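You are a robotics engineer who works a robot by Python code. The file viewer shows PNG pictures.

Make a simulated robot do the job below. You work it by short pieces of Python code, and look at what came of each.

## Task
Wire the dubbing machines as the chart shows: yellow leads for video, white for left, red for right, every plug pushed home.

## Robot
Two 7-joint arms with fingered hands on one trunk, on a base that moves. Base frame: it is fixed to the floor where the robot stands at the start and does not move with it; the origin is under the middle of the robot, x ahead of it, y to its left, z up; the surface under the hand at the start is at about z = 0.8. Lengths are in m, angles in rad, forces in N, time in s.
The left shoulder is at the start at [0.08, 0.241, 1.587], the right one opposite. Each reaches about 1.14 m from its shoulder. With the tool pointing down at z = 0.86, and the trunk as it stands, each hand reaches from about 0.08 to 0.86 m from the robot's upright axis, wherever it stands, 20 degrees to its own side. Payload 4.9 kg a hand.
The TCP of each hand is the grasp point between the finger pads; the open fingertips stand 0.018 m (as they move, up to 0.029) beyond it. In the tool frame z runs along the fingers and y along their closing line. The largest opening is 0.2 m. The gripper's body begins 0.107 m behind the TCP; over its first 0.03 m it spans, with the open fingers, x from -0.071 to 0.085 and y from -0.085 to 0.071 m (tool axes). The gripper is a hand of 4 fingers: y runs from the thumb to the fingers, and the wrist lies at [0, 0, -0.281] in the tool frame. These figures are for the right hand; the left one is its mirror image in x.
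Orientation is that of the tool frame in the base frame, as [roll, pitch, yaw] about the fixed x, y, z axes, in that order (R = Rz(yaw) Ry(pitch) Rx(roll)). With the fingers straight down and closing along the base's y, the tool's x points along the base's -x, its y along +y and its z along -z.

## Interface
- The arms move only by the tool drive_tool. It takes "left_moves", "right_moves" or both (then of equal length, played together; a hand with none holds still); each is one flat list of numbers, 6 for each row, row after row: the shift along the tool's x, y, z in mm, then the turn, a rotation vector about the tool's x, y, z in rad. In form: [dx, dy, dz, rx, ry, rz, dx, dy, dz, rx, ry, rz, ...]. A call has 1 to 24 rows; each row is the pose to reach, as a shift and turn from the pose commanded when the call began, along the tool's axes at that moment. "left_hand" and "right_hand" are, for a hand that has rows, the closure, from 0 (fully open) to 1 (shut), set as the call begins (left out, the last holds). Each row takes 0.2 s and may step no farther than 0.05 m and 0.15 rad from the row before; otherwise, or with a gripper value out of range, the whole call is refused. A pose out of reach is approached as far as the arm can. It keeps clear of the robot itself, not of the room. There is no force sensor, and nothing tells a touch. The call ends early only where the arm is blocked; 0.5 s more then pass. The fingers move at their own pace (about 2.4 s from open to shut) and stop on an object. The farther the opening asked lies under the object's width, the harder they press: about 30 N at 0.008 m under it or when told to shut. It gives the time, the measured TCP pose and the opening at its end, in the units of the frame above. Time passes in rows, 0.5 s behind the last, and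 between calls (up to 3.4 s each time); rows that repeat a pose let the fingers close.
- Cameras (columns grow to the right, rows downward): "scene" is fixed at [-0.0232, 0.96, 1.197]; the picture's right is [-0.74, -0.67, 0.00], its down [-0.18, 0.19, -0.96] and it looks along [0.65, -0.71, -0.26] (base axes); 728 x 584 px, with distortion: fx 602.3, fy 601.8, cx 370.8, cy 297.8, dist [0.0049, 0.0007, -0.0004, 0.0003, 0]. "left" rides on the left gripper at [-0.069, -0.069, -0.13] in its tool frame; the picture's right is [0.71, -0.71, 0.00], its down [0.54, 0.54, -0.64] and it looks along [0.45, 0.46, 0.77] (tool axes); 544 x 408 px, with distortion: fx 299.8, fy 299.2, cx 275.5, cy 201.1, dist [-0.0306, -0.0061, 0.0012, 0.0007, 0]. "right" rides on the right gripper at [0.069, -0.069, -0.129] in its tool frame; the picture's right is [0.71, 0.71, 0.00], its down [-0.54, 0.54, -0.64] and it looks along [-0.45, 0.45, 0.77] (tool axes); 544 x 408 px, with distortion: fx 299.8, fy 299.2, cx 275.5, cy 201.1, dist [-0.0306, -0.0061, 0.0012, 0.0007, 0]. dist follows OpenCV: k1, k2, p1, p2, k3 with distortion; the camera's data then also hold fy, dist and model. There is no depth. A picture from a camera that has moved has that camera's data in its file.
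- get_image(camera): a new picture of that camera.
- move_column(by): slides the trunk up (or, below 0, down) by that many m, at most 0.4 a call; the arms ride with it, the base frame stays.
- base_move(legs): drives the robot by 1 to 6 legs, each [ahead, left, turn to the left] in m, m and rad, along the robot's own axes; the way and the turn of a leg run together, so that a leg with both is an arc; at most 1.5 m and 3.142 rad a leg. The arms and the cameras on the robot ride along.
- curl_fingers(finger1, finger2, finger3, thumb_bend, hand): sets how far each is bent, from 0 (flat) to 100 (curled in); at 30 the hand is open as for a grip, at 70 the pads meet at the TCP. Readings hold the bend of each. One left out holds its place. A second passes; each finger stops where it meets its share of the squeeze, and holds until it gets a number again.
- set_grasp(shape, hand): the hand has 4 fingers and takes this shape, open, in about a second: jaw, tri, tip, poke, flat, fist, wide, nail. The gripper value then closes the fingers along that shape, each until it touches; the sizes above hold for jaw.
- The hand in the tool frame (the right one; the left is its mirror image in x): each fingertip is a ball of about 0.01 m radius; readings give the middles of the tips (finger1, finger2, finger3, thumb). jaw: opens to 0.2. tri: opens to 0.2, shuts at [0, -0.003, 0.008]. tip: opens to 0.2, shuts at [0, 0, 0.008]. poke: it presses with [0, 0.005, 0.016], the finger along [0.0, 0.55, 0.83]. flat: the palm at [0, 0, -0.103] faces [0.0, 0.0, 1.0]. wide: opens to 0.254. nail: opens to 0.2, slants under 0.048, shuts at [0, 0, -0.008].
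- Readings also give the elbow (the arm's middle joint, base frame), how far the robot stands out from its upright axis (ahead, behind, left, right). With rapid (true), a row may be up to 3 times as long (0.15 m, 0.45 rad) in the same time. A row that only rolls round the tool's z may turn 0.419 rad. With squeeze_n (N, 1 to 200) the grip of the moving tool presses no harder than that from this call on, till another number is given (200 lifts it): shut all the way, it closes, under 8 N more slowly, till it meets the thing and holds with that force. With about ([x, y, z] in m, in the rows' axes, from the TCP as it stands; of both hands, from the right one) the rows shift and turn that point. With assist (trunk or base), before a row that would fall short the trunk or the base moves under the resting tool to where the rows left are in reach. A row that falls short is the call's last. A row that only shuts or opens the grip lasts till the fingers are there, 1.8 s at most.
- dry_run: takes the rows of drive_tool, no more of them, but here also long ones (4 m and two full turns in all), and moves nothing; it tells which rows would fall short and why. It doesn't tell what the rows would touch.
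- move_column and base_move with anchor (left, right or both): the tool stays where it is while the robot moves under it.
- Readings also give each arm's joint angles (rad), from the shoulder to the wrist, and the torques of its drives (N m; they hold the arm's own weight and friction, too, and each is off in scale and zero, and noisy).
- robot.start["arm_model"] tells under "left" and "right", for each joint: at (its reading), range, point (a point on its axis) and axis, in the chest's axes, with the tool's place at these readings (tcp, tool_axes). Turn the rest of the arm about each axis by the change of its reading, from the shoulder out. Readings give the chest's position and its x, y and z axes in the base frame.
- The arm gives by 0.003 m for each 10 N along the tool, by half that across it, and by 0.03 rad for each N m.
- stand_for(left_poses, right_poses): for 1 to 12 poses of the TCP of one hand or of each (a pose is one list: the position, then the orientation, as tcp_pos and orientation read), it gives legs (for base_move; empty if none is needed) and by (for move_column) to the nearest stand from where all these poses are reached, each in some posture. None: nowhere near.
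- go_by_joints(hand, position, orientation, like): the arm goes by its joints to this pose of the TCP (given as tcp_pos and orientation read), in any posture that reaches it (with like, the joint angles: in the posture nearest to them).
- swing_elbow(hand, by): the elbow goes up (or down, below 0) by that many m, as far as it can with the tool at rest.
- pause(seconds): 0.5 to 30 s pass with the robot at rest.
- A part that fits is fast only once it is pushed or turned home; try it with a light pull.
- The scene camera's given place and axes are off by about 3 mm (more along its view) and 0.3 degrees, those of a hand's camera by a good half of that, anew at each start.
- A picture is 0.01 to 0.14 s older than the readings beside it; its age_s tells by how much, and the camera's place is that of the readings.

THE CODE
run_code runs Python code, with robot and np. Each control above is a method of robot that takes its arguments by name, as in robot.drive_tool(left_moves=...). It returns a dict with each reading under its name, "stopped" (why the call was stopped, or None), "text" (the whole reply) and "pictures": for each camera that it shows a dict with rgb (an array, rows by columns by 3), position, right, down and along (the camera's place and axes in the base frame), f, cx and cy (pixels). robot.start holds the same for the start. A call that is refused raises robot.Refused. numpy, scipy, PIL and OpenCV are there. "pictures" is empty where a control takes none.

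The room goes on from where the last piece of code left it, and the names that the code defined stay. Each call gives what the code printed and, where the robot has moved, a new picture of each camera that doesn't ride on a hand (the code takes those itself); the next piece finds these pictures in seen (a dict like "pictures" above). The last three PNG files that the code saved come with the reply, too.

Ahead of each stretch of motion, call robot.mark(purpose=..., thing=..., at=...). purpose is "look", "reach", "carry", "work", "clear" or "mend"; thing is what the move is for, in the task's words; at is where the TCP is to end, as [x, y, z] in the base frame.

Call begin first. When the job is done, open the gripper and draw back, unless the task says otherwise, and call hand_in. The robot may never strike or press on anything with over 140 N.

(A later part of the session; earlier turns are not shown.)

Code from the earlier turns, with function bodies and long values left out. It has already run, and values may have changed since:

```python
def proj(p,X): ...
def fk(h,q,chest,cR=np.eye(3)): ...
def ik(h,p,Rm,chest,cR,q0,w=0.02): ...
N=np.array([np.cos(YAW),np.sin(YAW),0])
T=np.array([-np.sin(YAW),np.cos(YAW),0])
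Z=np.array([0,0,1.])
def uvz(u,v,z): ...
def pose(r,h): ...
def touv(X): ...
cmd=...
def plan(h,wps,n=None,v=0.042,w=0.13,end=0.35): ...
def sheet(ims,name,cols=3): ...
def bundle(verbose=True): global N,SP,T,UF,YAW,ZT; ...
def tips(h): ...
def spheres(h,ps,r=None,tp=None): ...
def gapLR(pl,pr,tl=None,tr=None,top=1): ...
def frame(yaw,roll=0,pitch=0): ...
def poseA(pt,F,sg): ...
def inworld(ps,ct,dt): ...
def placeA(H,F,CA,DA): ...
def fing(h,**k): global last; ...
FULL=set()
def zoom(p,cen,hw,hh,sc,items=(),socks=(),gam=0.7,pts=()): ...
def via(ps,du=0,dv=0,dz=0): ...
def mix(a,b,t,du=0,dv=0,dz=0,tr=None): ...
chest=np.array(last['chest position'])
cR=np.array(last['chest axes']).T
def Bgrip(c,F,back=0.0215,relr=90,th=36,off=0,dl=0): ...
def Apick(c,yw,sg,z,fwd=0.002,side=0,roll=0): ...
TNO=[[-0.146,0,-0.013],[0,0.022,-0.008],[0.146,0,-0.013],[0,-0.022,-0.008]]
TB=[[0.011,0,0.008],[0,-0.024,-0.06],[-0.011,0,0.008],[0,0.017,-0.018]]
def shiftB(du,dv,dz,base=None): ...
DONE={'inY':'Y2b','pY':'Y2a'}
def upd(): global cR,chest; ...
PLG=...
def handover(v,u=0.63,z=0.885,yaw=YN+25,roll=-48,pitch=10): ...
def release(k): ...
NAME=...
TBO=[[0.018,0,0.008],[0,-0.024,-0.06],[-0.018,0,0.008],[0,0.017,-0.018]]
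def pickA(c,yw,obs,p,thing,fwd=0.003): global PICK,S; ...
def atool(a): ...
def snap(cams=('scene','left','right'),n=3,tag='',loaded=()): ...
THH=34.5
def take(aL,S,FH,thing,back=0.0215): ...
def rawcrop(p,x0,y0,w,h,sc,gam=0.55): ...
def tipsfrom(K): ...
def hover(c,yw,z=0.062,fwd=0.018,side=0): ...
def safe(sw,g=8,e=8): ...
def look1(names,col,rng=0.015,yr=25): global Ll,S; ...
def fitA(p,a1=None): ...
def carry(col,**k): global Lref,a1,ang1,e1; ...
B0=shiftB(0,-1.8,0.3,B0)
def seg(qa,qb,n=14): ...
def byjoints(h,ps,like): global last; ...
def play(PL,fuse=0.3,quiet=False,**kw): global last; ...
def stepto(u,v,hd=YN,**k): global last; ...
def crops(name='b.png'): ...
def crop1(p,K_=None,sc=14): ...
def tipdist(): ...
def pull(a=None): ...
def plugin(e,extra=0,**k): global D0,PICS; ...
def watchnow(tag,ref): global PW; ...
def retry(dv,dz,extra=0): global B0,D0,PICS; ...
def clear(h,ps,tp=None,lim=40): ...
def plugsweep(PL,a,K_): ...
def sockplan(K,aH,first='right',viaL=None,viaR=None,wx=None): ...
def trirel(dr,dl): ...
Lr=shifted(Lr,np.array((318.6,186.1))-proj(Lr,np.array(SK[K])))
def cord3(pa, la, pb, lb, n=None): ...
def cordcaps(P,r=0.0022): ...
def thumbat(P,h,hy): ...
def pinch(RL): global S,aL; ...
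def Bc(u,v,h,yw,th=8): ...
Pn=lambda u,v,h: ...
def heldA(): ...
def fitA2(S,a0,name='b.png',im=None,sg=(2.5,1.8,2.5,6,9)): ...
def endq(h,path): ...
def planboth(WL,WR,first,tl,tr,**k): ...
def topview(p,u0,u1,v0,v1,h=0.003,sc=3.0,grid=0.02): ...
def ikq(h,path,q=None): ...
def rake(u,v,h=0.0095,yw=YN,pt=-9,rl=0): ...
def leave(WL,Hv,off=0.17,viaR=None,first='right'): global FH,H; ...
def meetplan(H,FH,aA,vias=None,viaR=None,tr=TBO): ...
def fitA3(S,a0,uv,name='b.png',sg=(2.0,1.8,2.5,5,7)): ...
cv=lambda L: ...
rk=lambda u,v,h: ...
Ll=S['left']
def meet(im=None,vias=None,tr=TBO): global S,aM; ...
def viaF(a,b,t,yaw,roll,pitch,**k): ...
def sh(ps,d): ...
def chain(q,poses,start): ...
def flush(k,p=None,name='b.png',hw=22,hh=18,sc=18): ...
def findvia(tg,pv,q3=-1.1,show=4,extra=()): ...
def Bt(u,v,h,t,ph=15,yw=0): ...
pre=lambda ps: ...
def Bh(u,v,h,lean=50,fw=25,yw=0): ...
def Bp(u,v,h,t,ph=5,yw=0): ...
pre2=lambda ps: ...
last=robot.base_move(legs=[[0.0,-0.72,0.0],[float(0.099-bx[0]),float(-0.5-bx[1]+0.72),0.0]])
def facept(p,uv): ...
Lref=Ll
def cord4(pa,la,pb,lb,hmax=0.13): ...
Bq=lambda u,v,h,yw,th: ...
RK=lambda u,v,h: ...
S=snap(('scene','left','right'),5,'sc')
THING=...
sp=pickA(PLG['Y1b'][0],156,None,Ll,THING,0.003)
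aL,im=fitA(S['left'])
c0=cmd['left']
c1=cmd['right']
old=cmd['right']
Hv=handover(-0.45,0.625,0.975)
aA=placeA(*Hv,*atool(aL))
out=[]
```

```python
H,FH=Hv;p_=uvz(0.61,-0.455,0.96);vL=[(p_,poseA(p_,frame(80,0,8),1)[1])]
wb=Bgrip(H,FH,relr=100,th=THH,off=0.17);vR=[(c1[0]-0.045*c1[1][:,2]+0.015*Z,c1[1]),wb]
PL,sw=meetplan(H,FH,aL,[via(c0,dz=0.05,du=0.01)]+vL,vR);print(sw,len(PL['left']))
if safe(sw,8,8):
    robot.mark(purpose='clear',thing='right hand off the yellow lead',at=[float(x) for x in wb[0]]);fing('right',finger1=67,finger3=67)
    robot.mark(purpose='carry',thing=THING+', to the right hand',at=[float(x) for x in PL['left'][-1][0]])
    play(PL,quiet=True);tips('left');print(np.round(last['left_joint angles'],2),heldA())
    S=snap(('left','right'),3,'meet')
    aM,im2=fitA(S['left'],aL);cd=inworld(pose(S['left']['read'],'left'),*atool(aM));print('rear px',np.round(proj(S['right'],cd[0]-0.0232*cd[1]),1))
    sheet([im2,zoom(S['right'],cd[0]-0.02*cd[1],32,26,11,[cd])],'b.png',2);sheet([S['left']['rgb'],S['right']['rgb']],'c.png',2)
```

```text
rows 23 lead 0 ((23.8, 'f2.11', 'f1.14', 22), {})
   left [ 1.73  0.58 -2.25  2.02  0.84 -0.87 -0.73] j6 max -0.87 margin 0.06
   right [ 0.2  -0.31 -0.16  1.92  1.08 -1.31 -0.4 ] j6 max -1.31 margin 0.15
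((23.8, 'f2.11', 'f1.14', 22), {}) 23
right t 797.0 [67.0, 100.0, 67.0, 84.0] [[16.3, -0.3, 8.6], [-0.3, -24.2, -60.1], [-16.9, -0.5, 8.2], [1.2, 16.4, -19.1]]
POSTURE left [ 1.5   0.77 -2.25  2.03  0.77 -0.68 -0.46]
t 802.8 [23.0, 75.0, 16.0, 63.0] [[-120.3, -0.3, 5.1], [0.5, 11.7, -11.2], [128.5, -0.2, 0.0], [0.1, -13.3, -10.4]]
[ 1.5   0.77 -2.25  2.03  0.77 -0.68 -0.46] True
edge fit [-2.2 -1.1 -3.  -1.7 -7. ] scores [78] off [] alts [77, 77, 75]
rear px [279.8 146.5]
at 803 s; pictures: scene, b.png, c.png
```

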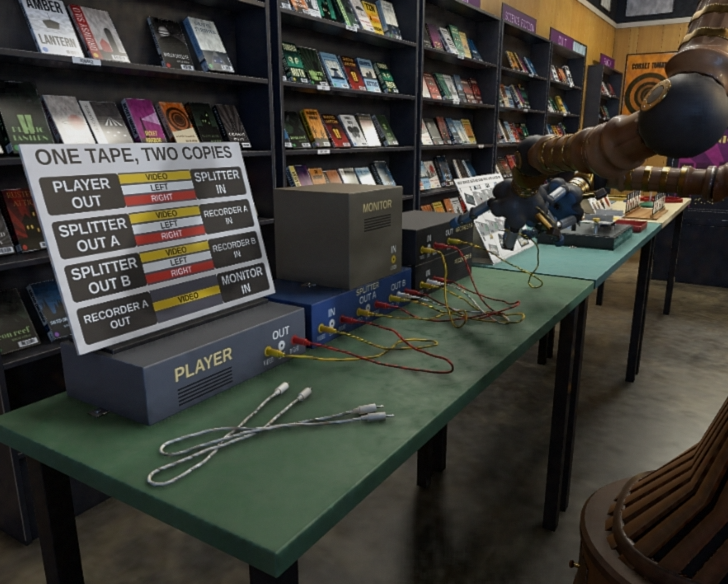

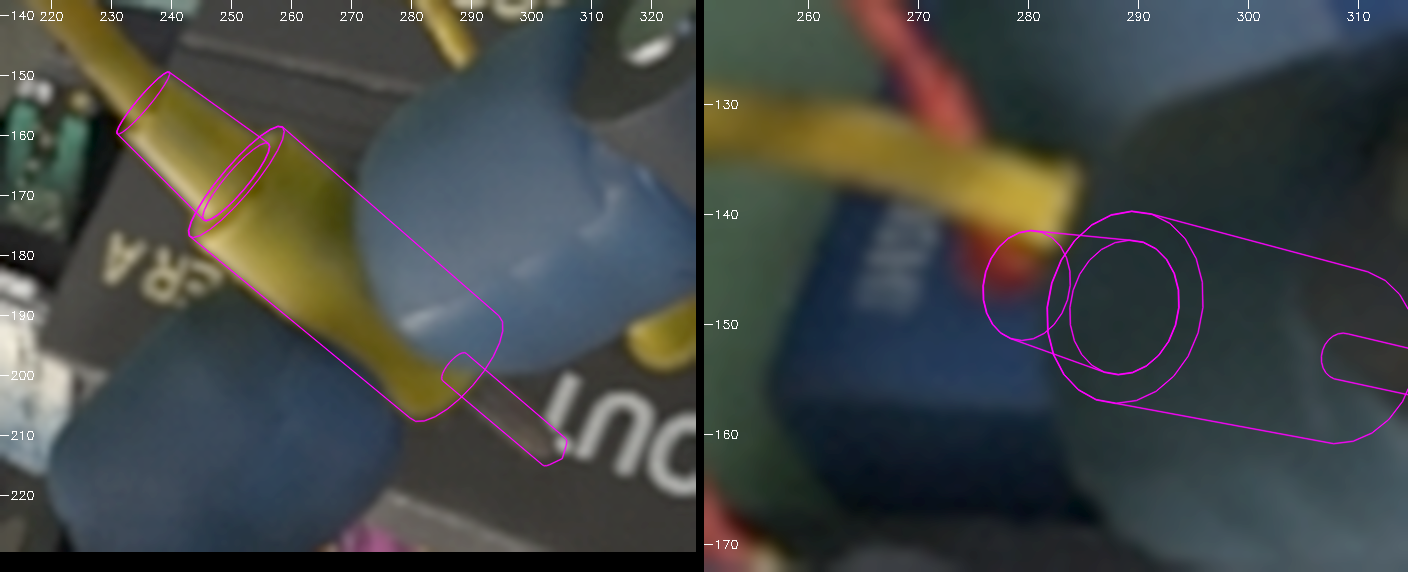

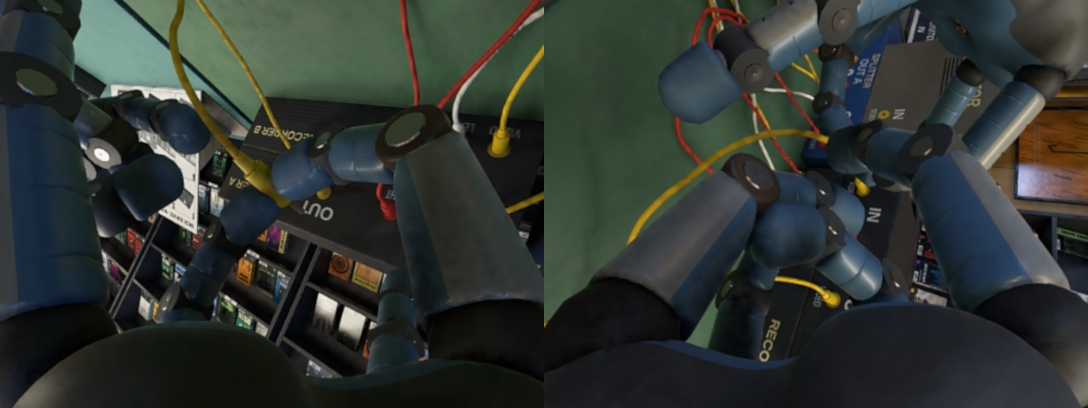

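```python
aM=fitA3(S,aM,(282.5,139.0));K='mon';aH=take(aM,S,FH,THING,0.0218);print(aH)
if aH is not None and 28<aH[0]<47 and abs(aH[4])<9 and abs(aH[1])<4.5:
    print(clear('left',(cmd['left'][0]+0.24*T,cmd['left'][1]),TNO,70),clear('right',(cmd['right'][0]+0.24*T,cmd['right'][1]),TB,90))
    robot.mark(purpose='carry',thing='yellow plug, to '+NAME[K],at=[float(x) for x in cmd['right'][0]+0.24*T])
    stepto(0.099,-0.27)
    PL,sw=sockplan(K,aH);print(sw,len(PL['right']))
```

```text
edge fit [-3.2 -2.  -4.4  2.  -0.2] scores [75] off [] alts [36, 35, 32, 27]
rear px [281.1 139.1]
3 [(3.6, 'f2.13', 'th.14'), (5.2, 'th.14', 'f3.14'), (6.3, 'f1.9', 'th.4')]
right t 805.1 [70.0, 100.0, 70.0, 85.0] [[10.2, -0.1, 7.9], [-0.3, -24.2, -60.1], [-10.3, 0.1, 8.2], [-0.4, 15.7, -16.3]]
B spacing 20.5
POSTURE left [ 1.55  0.86 -2.24  2.1   0.84 -0.67 -0.48]
B spacing 20.5
edge fit [34.5  0.7 22.3  0.  -0.5] scores [22, 101] off [[-1.5, 0.4]] alts [104, 104, 103, 103, 101]
[34.5366  0.7353 22.3299  0.0193 -0.4537]
{'mon': (58.8, 'f3.14')} {}
[0.1446, -0.2526, 0.176] [ 0.102 -0.266  1.565] None
rows 10 lead 0 ((22.8, 'f2.10', 'palm', 8), {('left', 'mon'): (16.9, 'f3.14', 9)})
   right [ 0.    0.14 -0.65  1.64 -0.28 -1.27  0.68] j6 max -1.10 margin 0.52
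   left [ 0.96  1.13 -1.89  1.55  1.84 -1.27 -1.23] j6 max -0.68 margin 0.36
plugs (75.7, 'bY', 'f1.14', 9, 10)
((22.8, 'f2.10', 'palm', 8), {('left', 'mon'): (16.9, 'f3.14', 9)}) 10
at 811 s; pictures: scene, b.png, a.png
```

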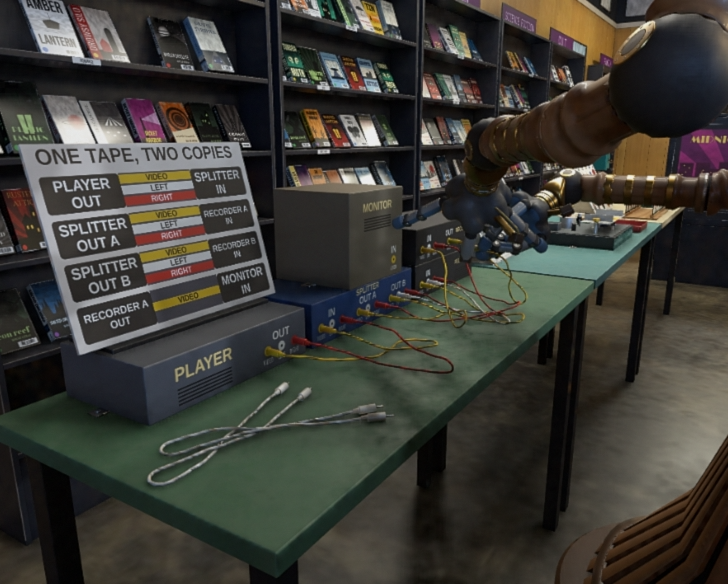

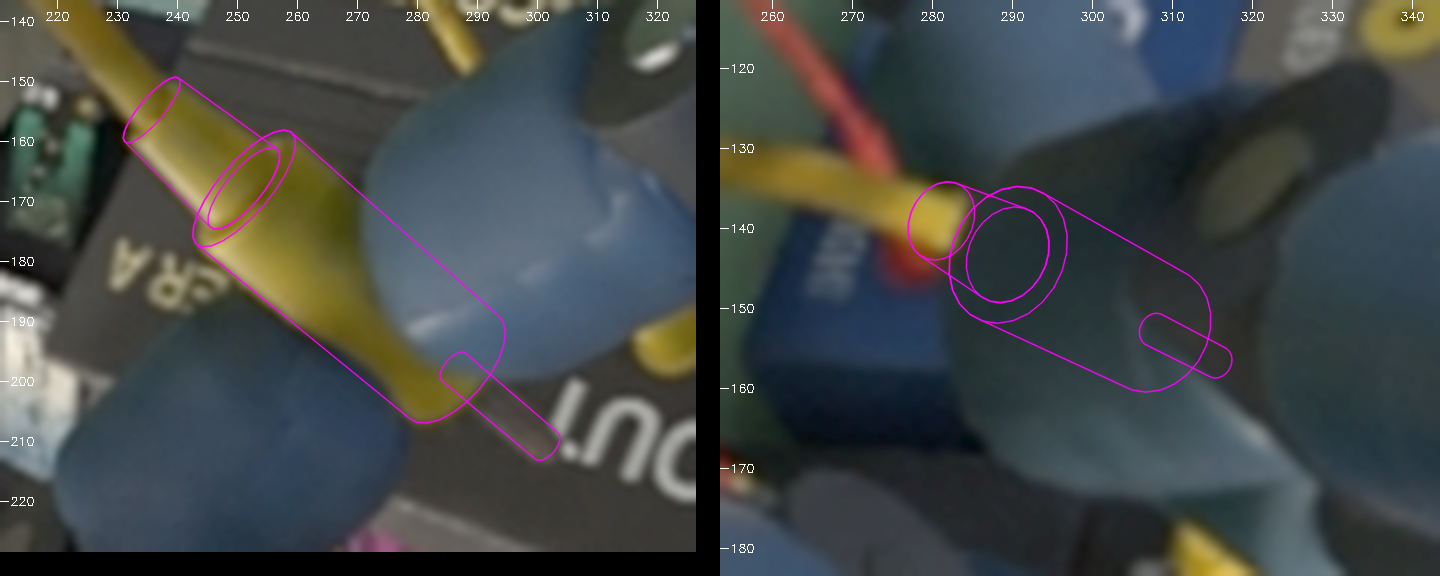

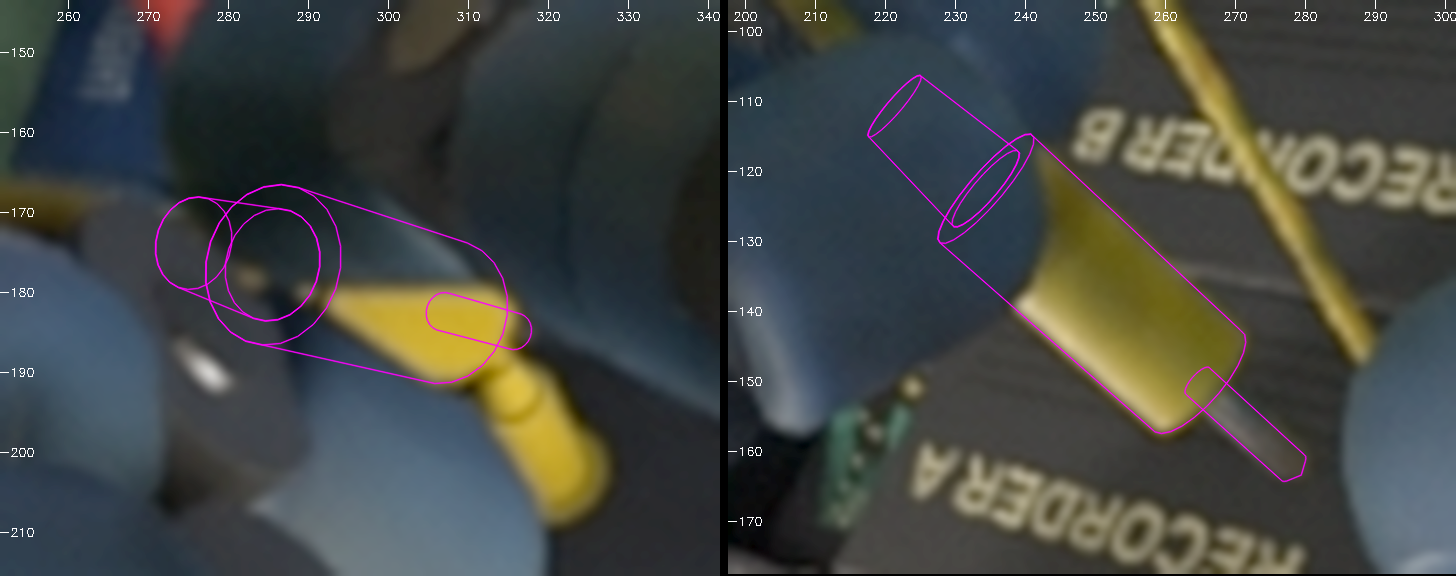

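```python
ok=carry('yellow');print(ok,np.round(last['left_joint angles'],2))
if ok: crops();sheet([Ll['rgb'],Lr['rgb']],'c.png',2)
```

```text
rows 10 lead 0 ((22.8, 'f2.10', 'palm', 8), {('left', 'mon'): (16.9, 'f3.14', 9)})
   right [ 0.    0.14 -0.65  1.64 -0.28 -1.27  0.68] j6 max -1.10 margin 0.52
   left [ 0.96  1.13 -1.89  1.55  1.84 -1.27 -1.23] j6 max -0.68 margin 0.36
plugs (75.7, 'bY', 'f1.14', 9, 10)
B spacing 21.6
left lock mm [-0.1 -0.4  0.5] mrad [-0.6 -0.7 -0.6] [('mon', [-0.1, 0.1])]
no sockets
edge fit [33.7  0.8 22.   0.1 -0.2] scores [16, 36] off [[-1.1, 0.3]] alts [47, 47, 47]
pin tip - socket [-6.   1.9 -0.1] (shift [-0.2 -0.2  0.4] ) yaw, pitch [0.4 0.9]
True [ 0.96  1.17 -1.94  1.58  1.88 -1.22 -1.24]
socket px [318.9 188.8] [378.2 281.1] tip px [317.1 186.2] [375.9 277.3]
at 813 s; pictures: scene, o.png, b.png, c.png
```

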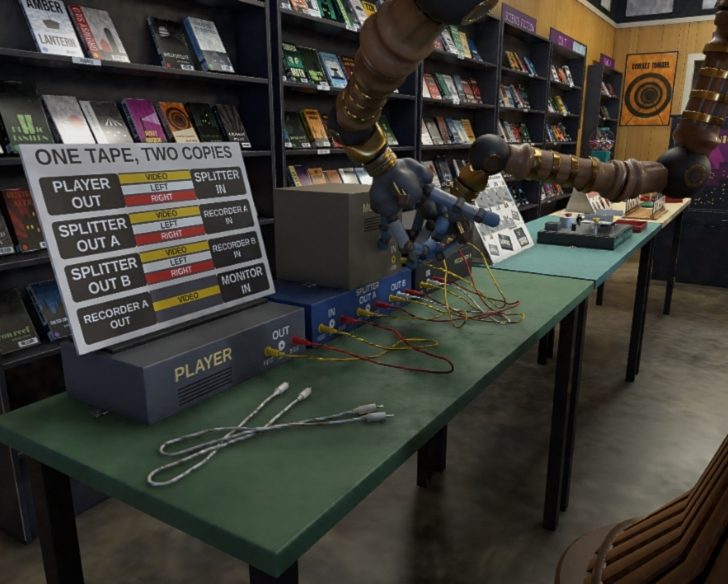

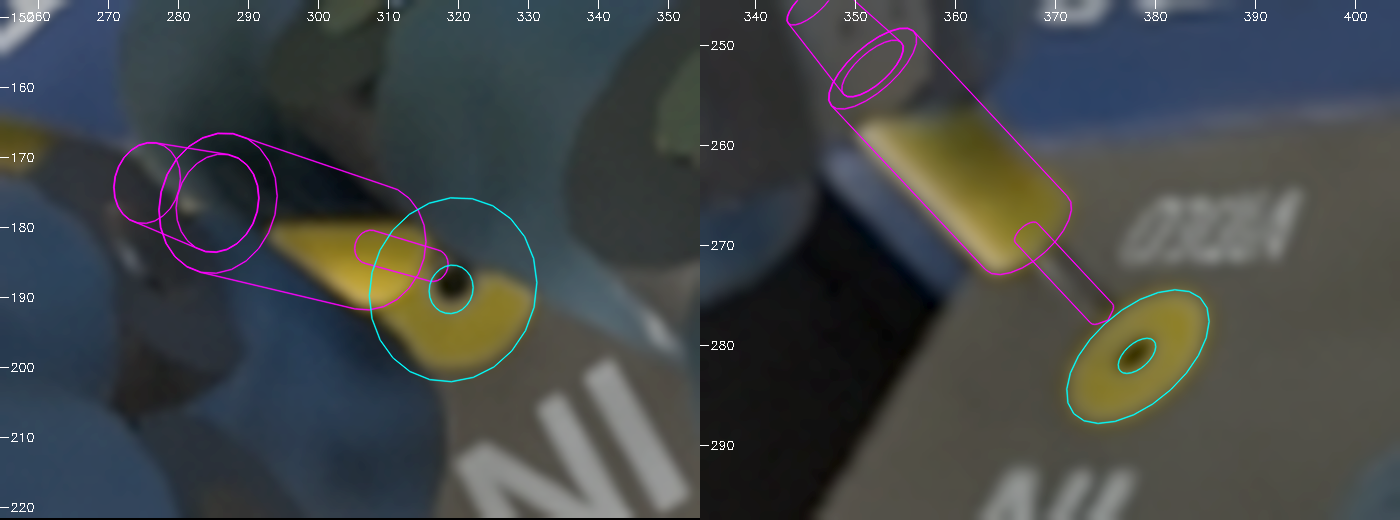

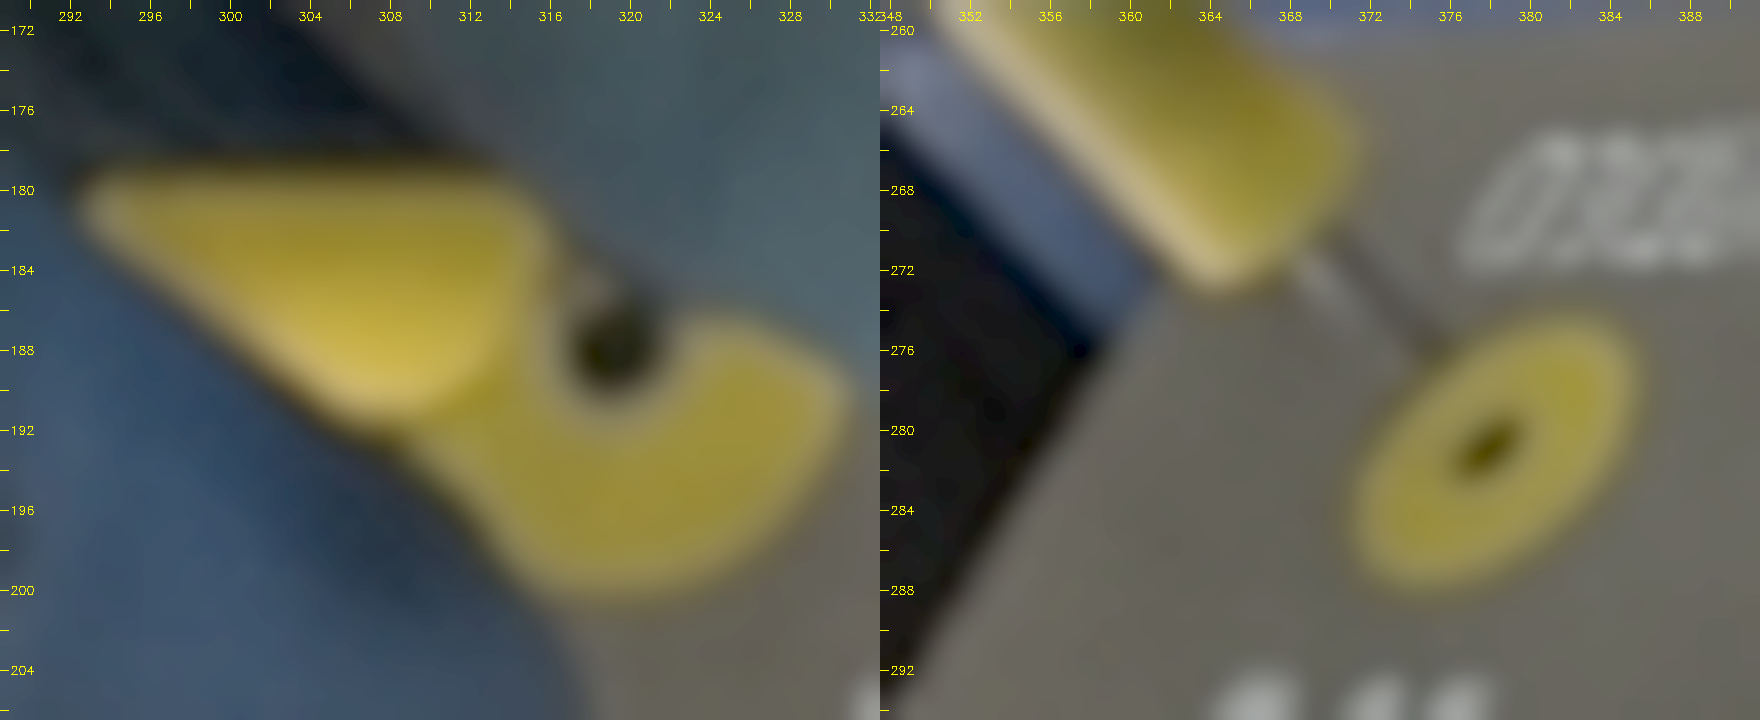

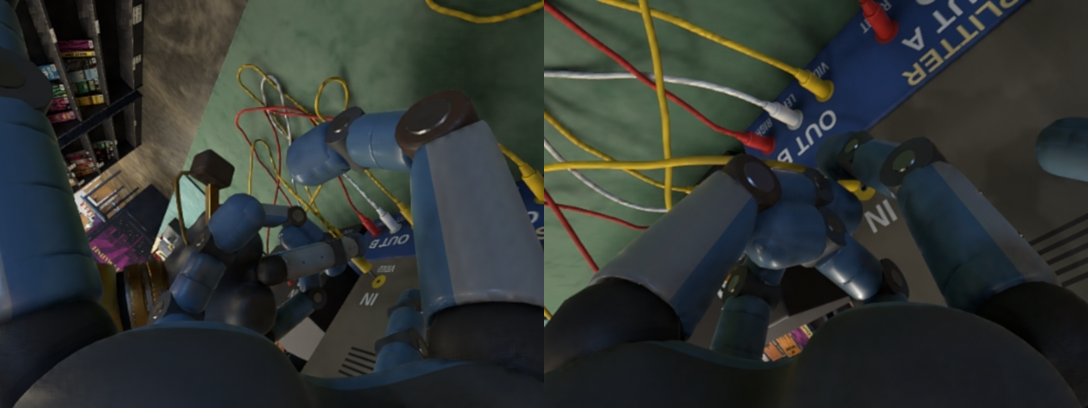

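```python
e=trirel(np.array([-1.8,-1.8]),np.array([-2.7,-4.0]));e=trirel(np.array([-2.0,-1.7]),np.array([-2.3,-3.8]))
```

```text
tip - socket [-6.7  1.9  0.6] res [-0.  -0.2 -0.2  0.3]
tip - socket [-5.9  1.5  0.2] res [-0.1 -0.3 -0.2  0.4]
at 813 s; pictures: none, as the robot has not moved
```

```python
ok=plugin((-6.1,2.4,-0.3))
if ok: flush(K)
```

```text
force [ 3.3  0.2 -0.4] tips from socket [-43.7  -2.1   0.3] bent -1.1 apart 19.9
[shift -1.0 -0.2] gap 10.5 yaw 0.4 pitch -1.8 scores [23, 21, 23, 23, 22, 20, 21, 22, 22, 24, 28, 30, 30, 28, 25, 21, 16] hole grey 34
top 29.9 give [-5.5  2.5 -3.6] force [19.3 -2.4  2.3] tips from socket [-35.   -2.4  -1.6] bent -7.3 apart 17.9
[no shift, cc 0.67] [-1.3318 -0.3291] tips 35.0, home at 33.2
NOT HOME?
at 816 s; pictures: scene, o.png
```

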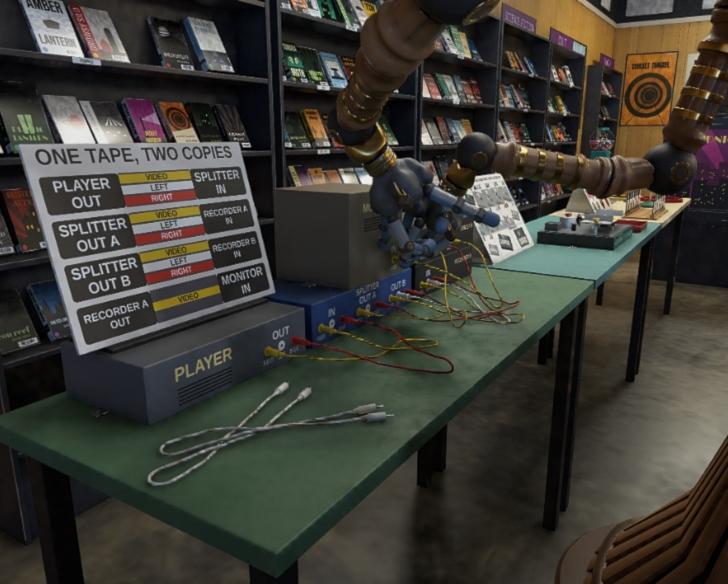

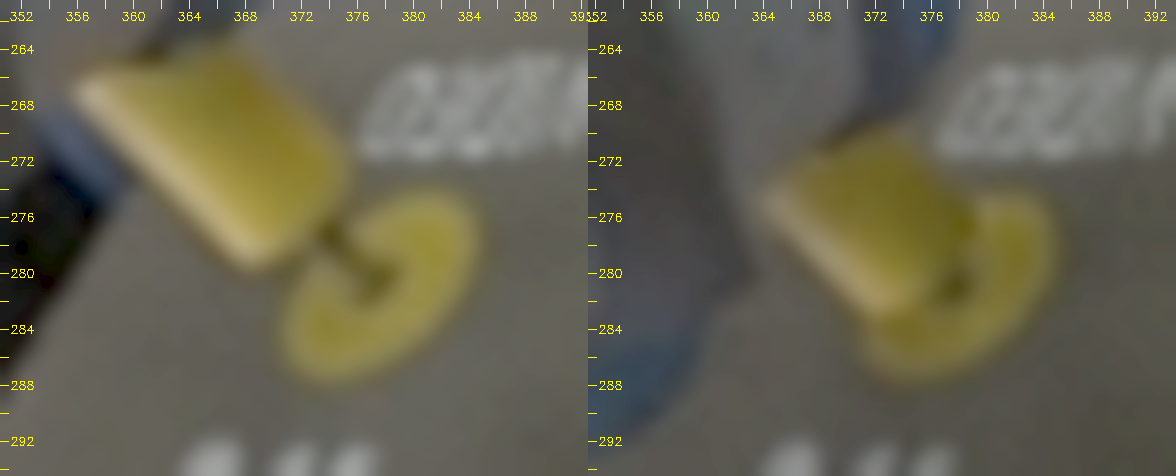

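```python
c0_=cmd['right'];robot.mark(purpose='work',thing='push the plug home in '+NAME[K],at=[float(x) for x in c0_[0]])
play({'right':[shiftB(du,v_,z_,c0_) for du,v_,z_ in((.4,1.6,-0.3),(.8,2.6,-1.2),(1.2,1.4,-1.6),(1.5,2.0,-0.8))]},fuse=0,quiet=True);tipsfrom(K)
PICS.append(crop1(watchnow('wig',Lref)));print('tips %.1f'%tipdist());sheet(PICS,'o.png',3)
```

```text
force [19.4  0.6  2.1] tips from socket [-28.9  -1.2  -1.7] bent -5.2 apart 20.6
[no shift, cc 0.62] [-1.0222 -0.6683] tips 28.9
at 817 s; pictures: scene, o.png
```

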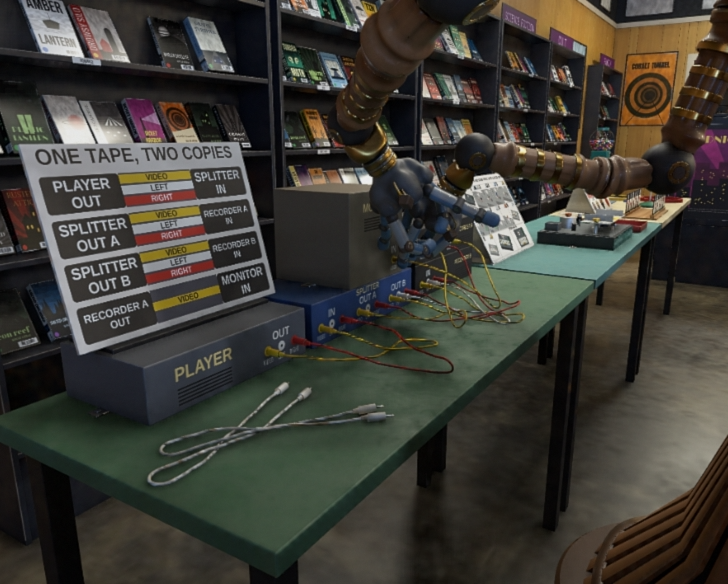

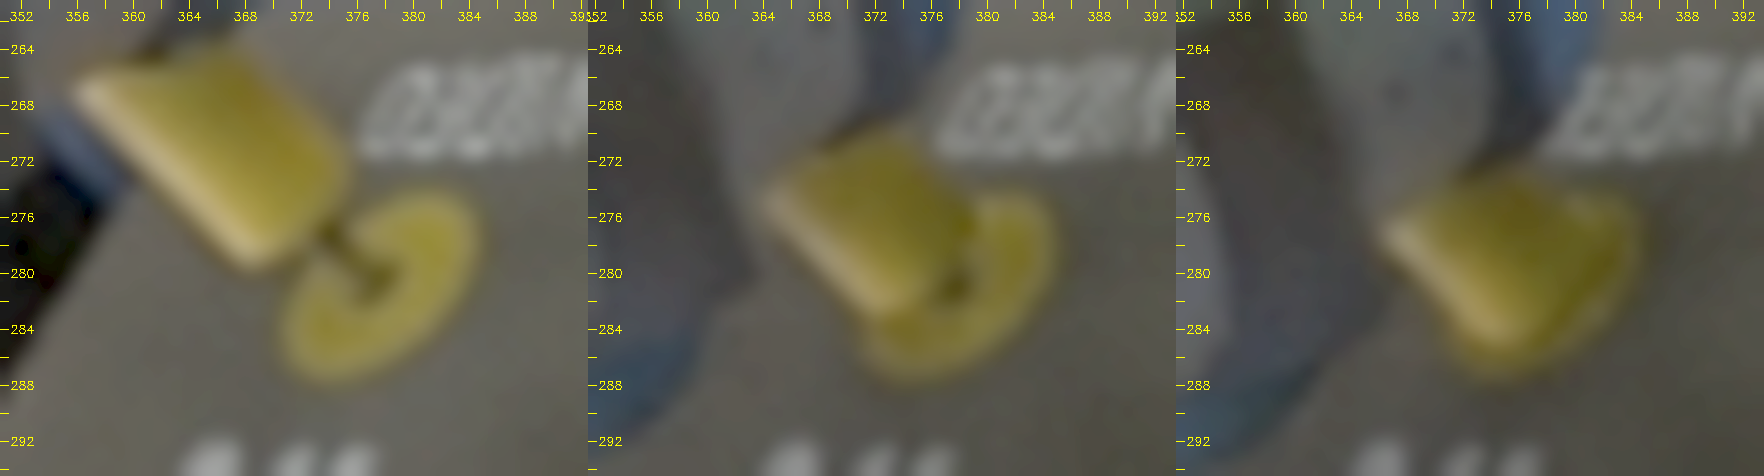

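```python
B0=shiftB(0,1.2,0,B0);pull();flush(K)
S=snap(('scene',),10,'sc');SC=S['scene']
sheet([topview(SC,0.48,0.84,0.16,0.60,0.003,3,0.05)],'a.png',1)
sheet([rawcrop(SC,135,400,170,95,10)],'c.png',1)
```

```text
force [-8.8 -2.   2.1] tips from socket [-38.3   0.   -1.8] bent -1.2 apart 18.8
[no shift, cc 0.80] [-1.7135 -0.683 ]
at 818 s; pictures: scene, b.png, a.png, c.png
```

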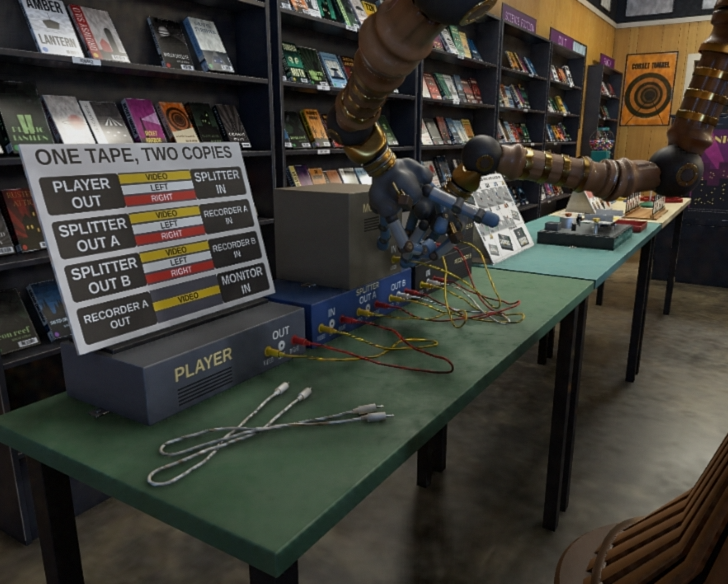

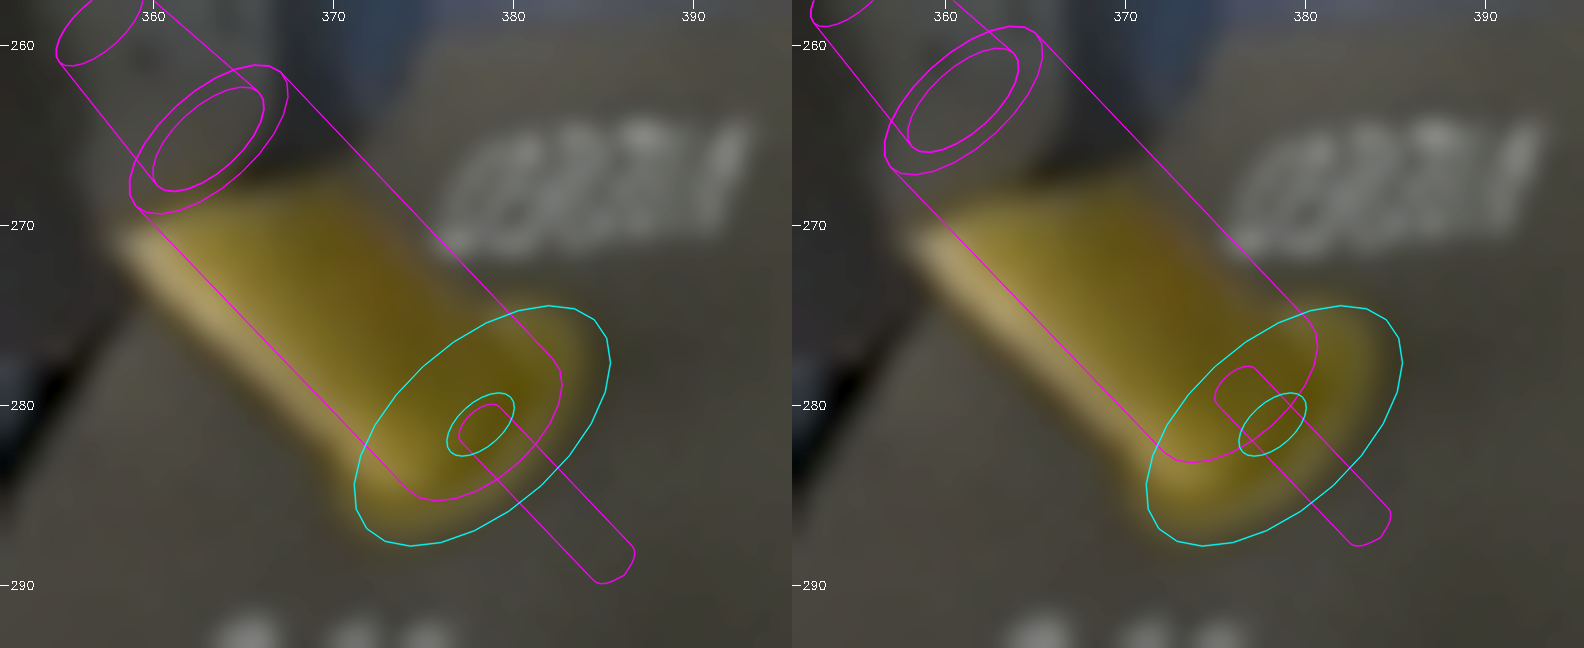

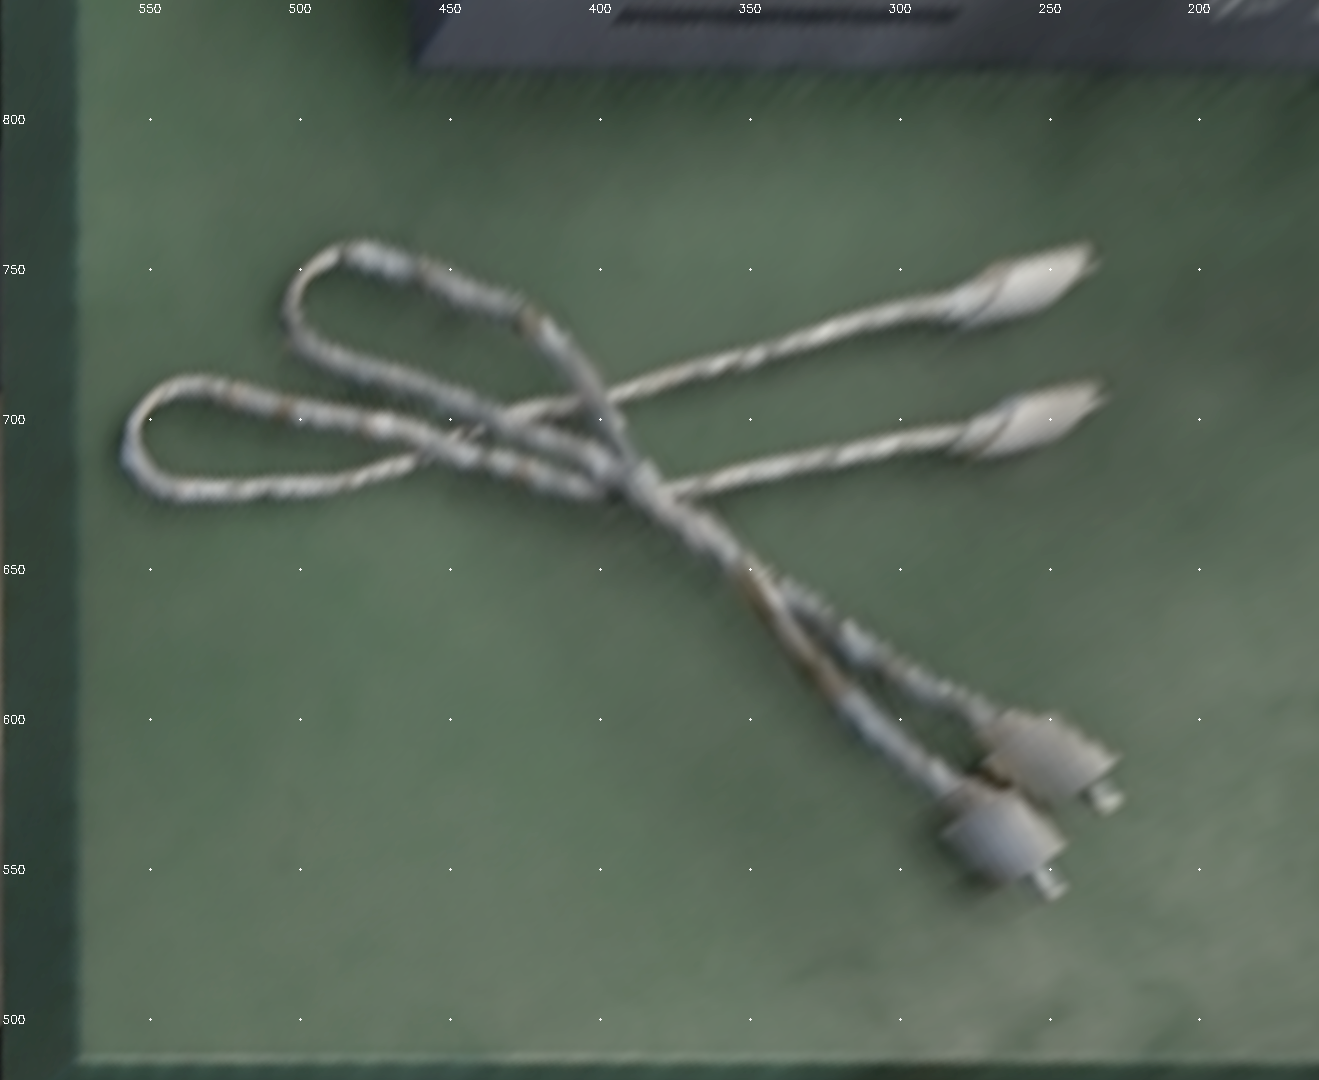

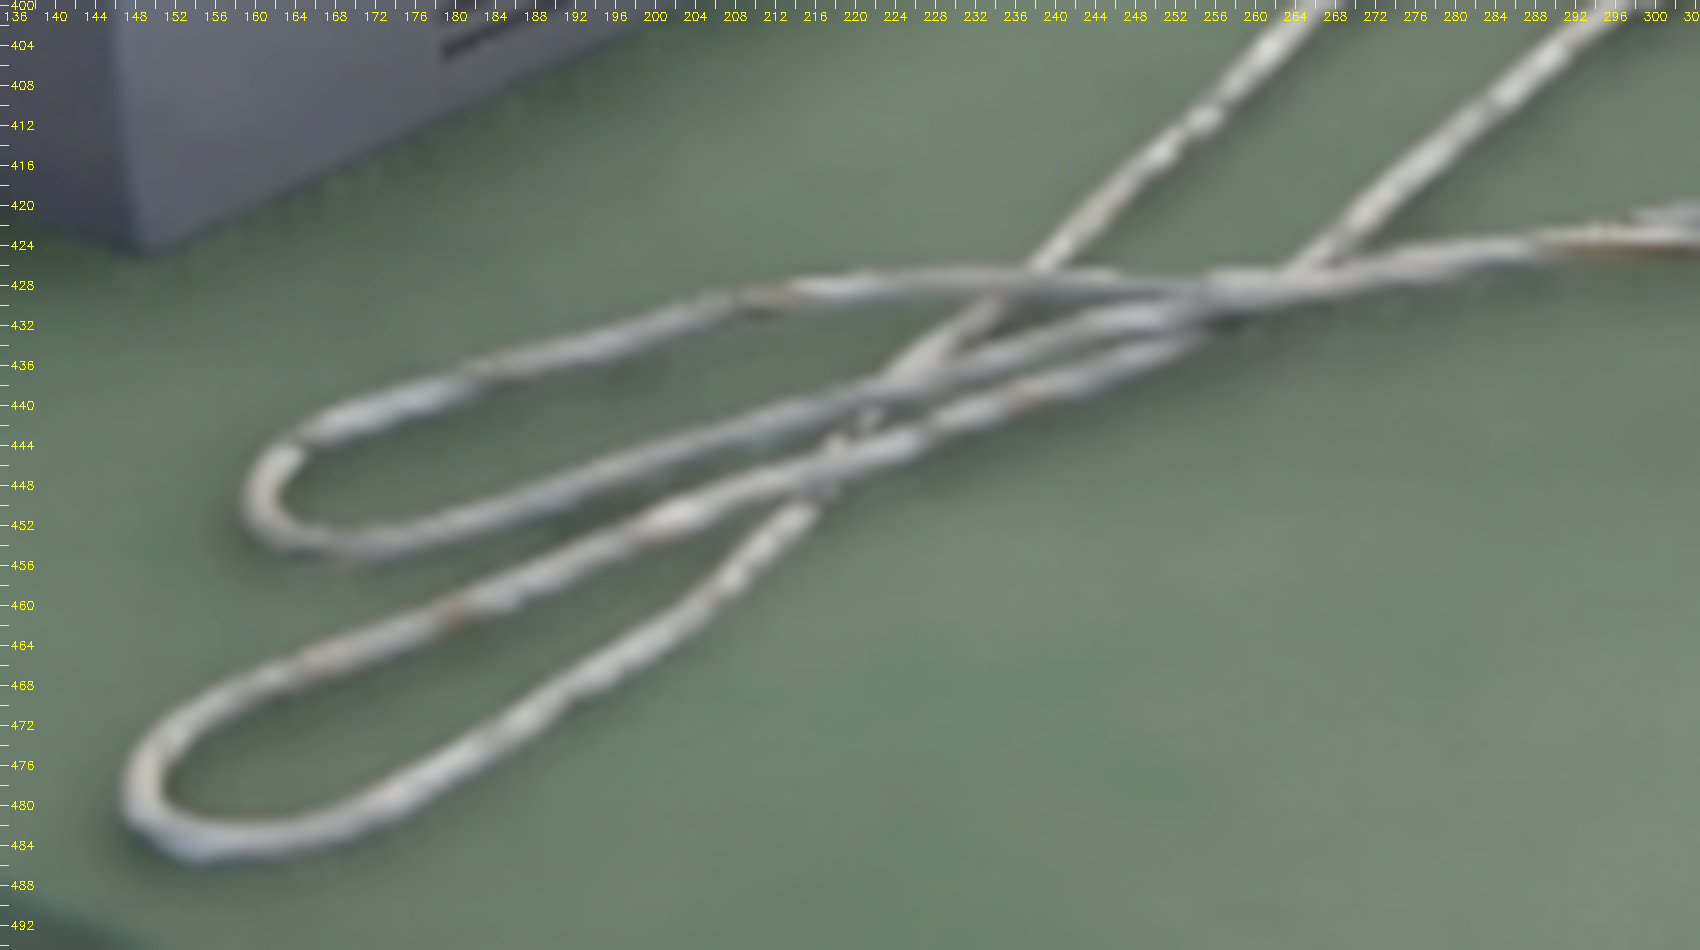

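```python
FULL.add(K);DONE[K]='Y1b';upd()
PLG['W2b']=(uvz(0.561,0.267,ZT+0.006),-118);PLG['W2a']=(uvz(0.588,0.252,ZT+0.006),-110)
BV=0.33;bx=touv(np.array([*last['robot x, y, heading'][:2],0]));D=uvz(0.099-bx[0],BV-bx[1],0);pre=lambda ps:(ps[0]-D,ps[1])
hv=hover(PLG['W2b'][0],-110,z=0.07,fwd=0.025,side=0.0);pk=Apick(PLG['W2b'][0],-115,1,0.02,0.002,-0.028)
Hv=handover(0.36,0.62);aA=placeA(*Hv,*atool(np.array([-3,-2,-2,0,-1.])));c0=cmd['left'];c1=cmd['right']
hvp=via(pre(hv),dz=0.05)
R_=plan('left',[mix(via(c0,du=-0.05),via(hvp,dz=0.05),0.5,tr=0.5),hvp],v=0.04,w=0.13);q,w,mg=endq('left',R_);print(len(R_),np.round(q,2),w,mg)
for qq in (q,ik('left',*hvp,chest,cR,np.array([0.3,0.45,-1.35,1.6,0.45,-1.65,-2.6]))[0]):
    print(np.round(qq,2))
    for o in chain(qq,[[pre(pk)],[pre(mix(pk,aA,0.42,dz=0.022,tr=0.25)),pre(aA)]],hvp): print('  ',o)
for off in (0.2,0.26,0.3):
    wb=Bgrip(*Hv,relr=100,th=THH,off=off);print(off,np.round(touv(wb[0]),3),gapLR(pk,wb,TNO,TBO)[0],gapLR(hv,wb,TNO,TBO)[0])
```

```text
17 [ 0.16  1.22 -2.12  1.74  1.09 -1.13 -1.87] -1.1293232947608733 0.44257078754912493
[ 0.16  1.22 -2.12  1.74  1.09 -1.13 -1.87]
   ([0.17, 1.12, -2.25, 1.6, 0.99, -0.99, -1.98], np.float64(0.0))
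   ([1.59, 0.57, -2.32, 1.81, 0.75, -0.61, -0.67], np.float64(0.0))
[ 0.4   0.38 -1.44  1.74  0.38 -1.78 -2.55]
   ([0.64, 0.32, -1.67, 1.6, 0.32, -1.57, -2.72], np.float64(0.0))
   ([1.38, -0.62, -0.83, 1.81, 0.4, -1.44, -1.93], np.float64(0.0))
0.2 [0.536 0.172 0.965] (18.1, 'palm', 'f1.14') (-16.4, 'palm', 'f1.12')
0.26 [0.517 0.12  0.989] (74.9, 'palm', 'f1.14') (29.4, 'palm', 'f1.14')
0.3 [0.505 0.086 1.005] (114.2, 'palm', 'f1.14') (66.1, 'f3.4', 'f3.14')
at 818 s; pictures: none, as the robot has not moved
```

```python
H,FH=Hv;wb=Bgrip(H,FH,relr=100,th=THH,off=0.3)
lp=mix(via(c0,du=-0.10,dv=0.02),via(pre(hv),dz=0.12),0.15,tr=0.25)
WR=[via(c1,du=-0.010,dz=0.016),mix(via(c1,du=-0.06,dz=0.06),via(pre(wb),dz=0.02),0.3),pre(wb)]
PL,sw=planboth([lp],WR,'right',TNO,TBO,gap=20);print(sw,len(PL['left']))
qa,_,_=endq('left',PL['left']);qb,ep,er=ik('left',*pre(hv),chest,cR,np.array([0.35,0.42,-1.45,1.6,0.42,-1.65,-2.55]))
old=cmd['right'];cmd['right']=pre(wb);s_=seg(qa,qb);cmd['right']=old;print(np.round(qb,2),np.round(s_,3))
C,rad=spheres('right',wb,None,TBO);C2,rad2=spheres('left',lp,None,TNO);print('lowest',(C[:,2]-rad).min()-ZT,(C2[:,2]-rad2).min()-ZT,'front',(C2@N+rad2).max())
if safe(sw) and s_[3]>40:
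    release(K);THING='white plug for Splitter OUT A';robot.mark(purpose='reach',thing=THING,at=[float(x) for x in hv[0]])
    play(PL,quiet=True);stepto(0.099,BV)
    q,ep,er=ik('left',*hv,chest,cR,qb);s_=seg(np.array(last['left_joint angles']),q);print(np.round(q,2),np.round(s_,3))
    if s_[2]>20 and s_[3]>35: byjoints('left',hv,q);look1(['W2b','W2a'],'W')
```

```text
rows 10 lead 1 ((21.8, 'f2.10', 'cam', 0), {('left', 'mon'): (16.9, 'f3.14', 0)})
   right [ 0.4  -0.26  0.32  1.9   1.24 -1.93 -0.63] j6 max -1.28 margin 0.08
   left [ 0.97  1.22 -2.05  1.86  1.66 -1.2  -1.39] j6 max -1.20 margin 0.51
((21.8, 'f2.10', 'cam', 0), {('left', 'mon'): (16.9, 'f3.14', 0)}) 10
[ 0.42  0.39 -1.5   1.63  0.39 -1.66 -2.55] [ 0.053  0.    63.2   47.2    0.304  1.152]
lowest 0.16627781236230477 0.18183384473793895 front 0.7110120388267829
right t 820.1 [67.0, 100.0, 67.0, 82.0] [[16.8, 0.4, 8.1], [0.0, -25.0, -59.8], [-17.6, 0.1, 7.6], [0.1, 15.8, -17.2]]
[0.0413, 0.3426, 0.172] [0.103 0.331 1.563] None
[ 0.45  0.38 -1.51  1.65  0.38 -1.66 -2.56] [ 0.051  0.    63.2   50.8    0.299  1.149]
left t 832.2 None err [0.5 0.2 0.1] [ 0.48  0.39 -1.56  1.67  0.39 -1.66 -2.54]
no sockets
W2b coarse [0.5572 0.2697 0.8046] -128 0.89 fine [0.5585 0.2698 0.8046] -127.4 q 0.91 seen 1.00
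W2a coarse [0.5843 0.2554 0.8046] -117 0.92 fine [0.5842 0.2547 0.8046] -116.5 q 0.90 seen 1.00
at 832 s; pictures: scene, a.png
```

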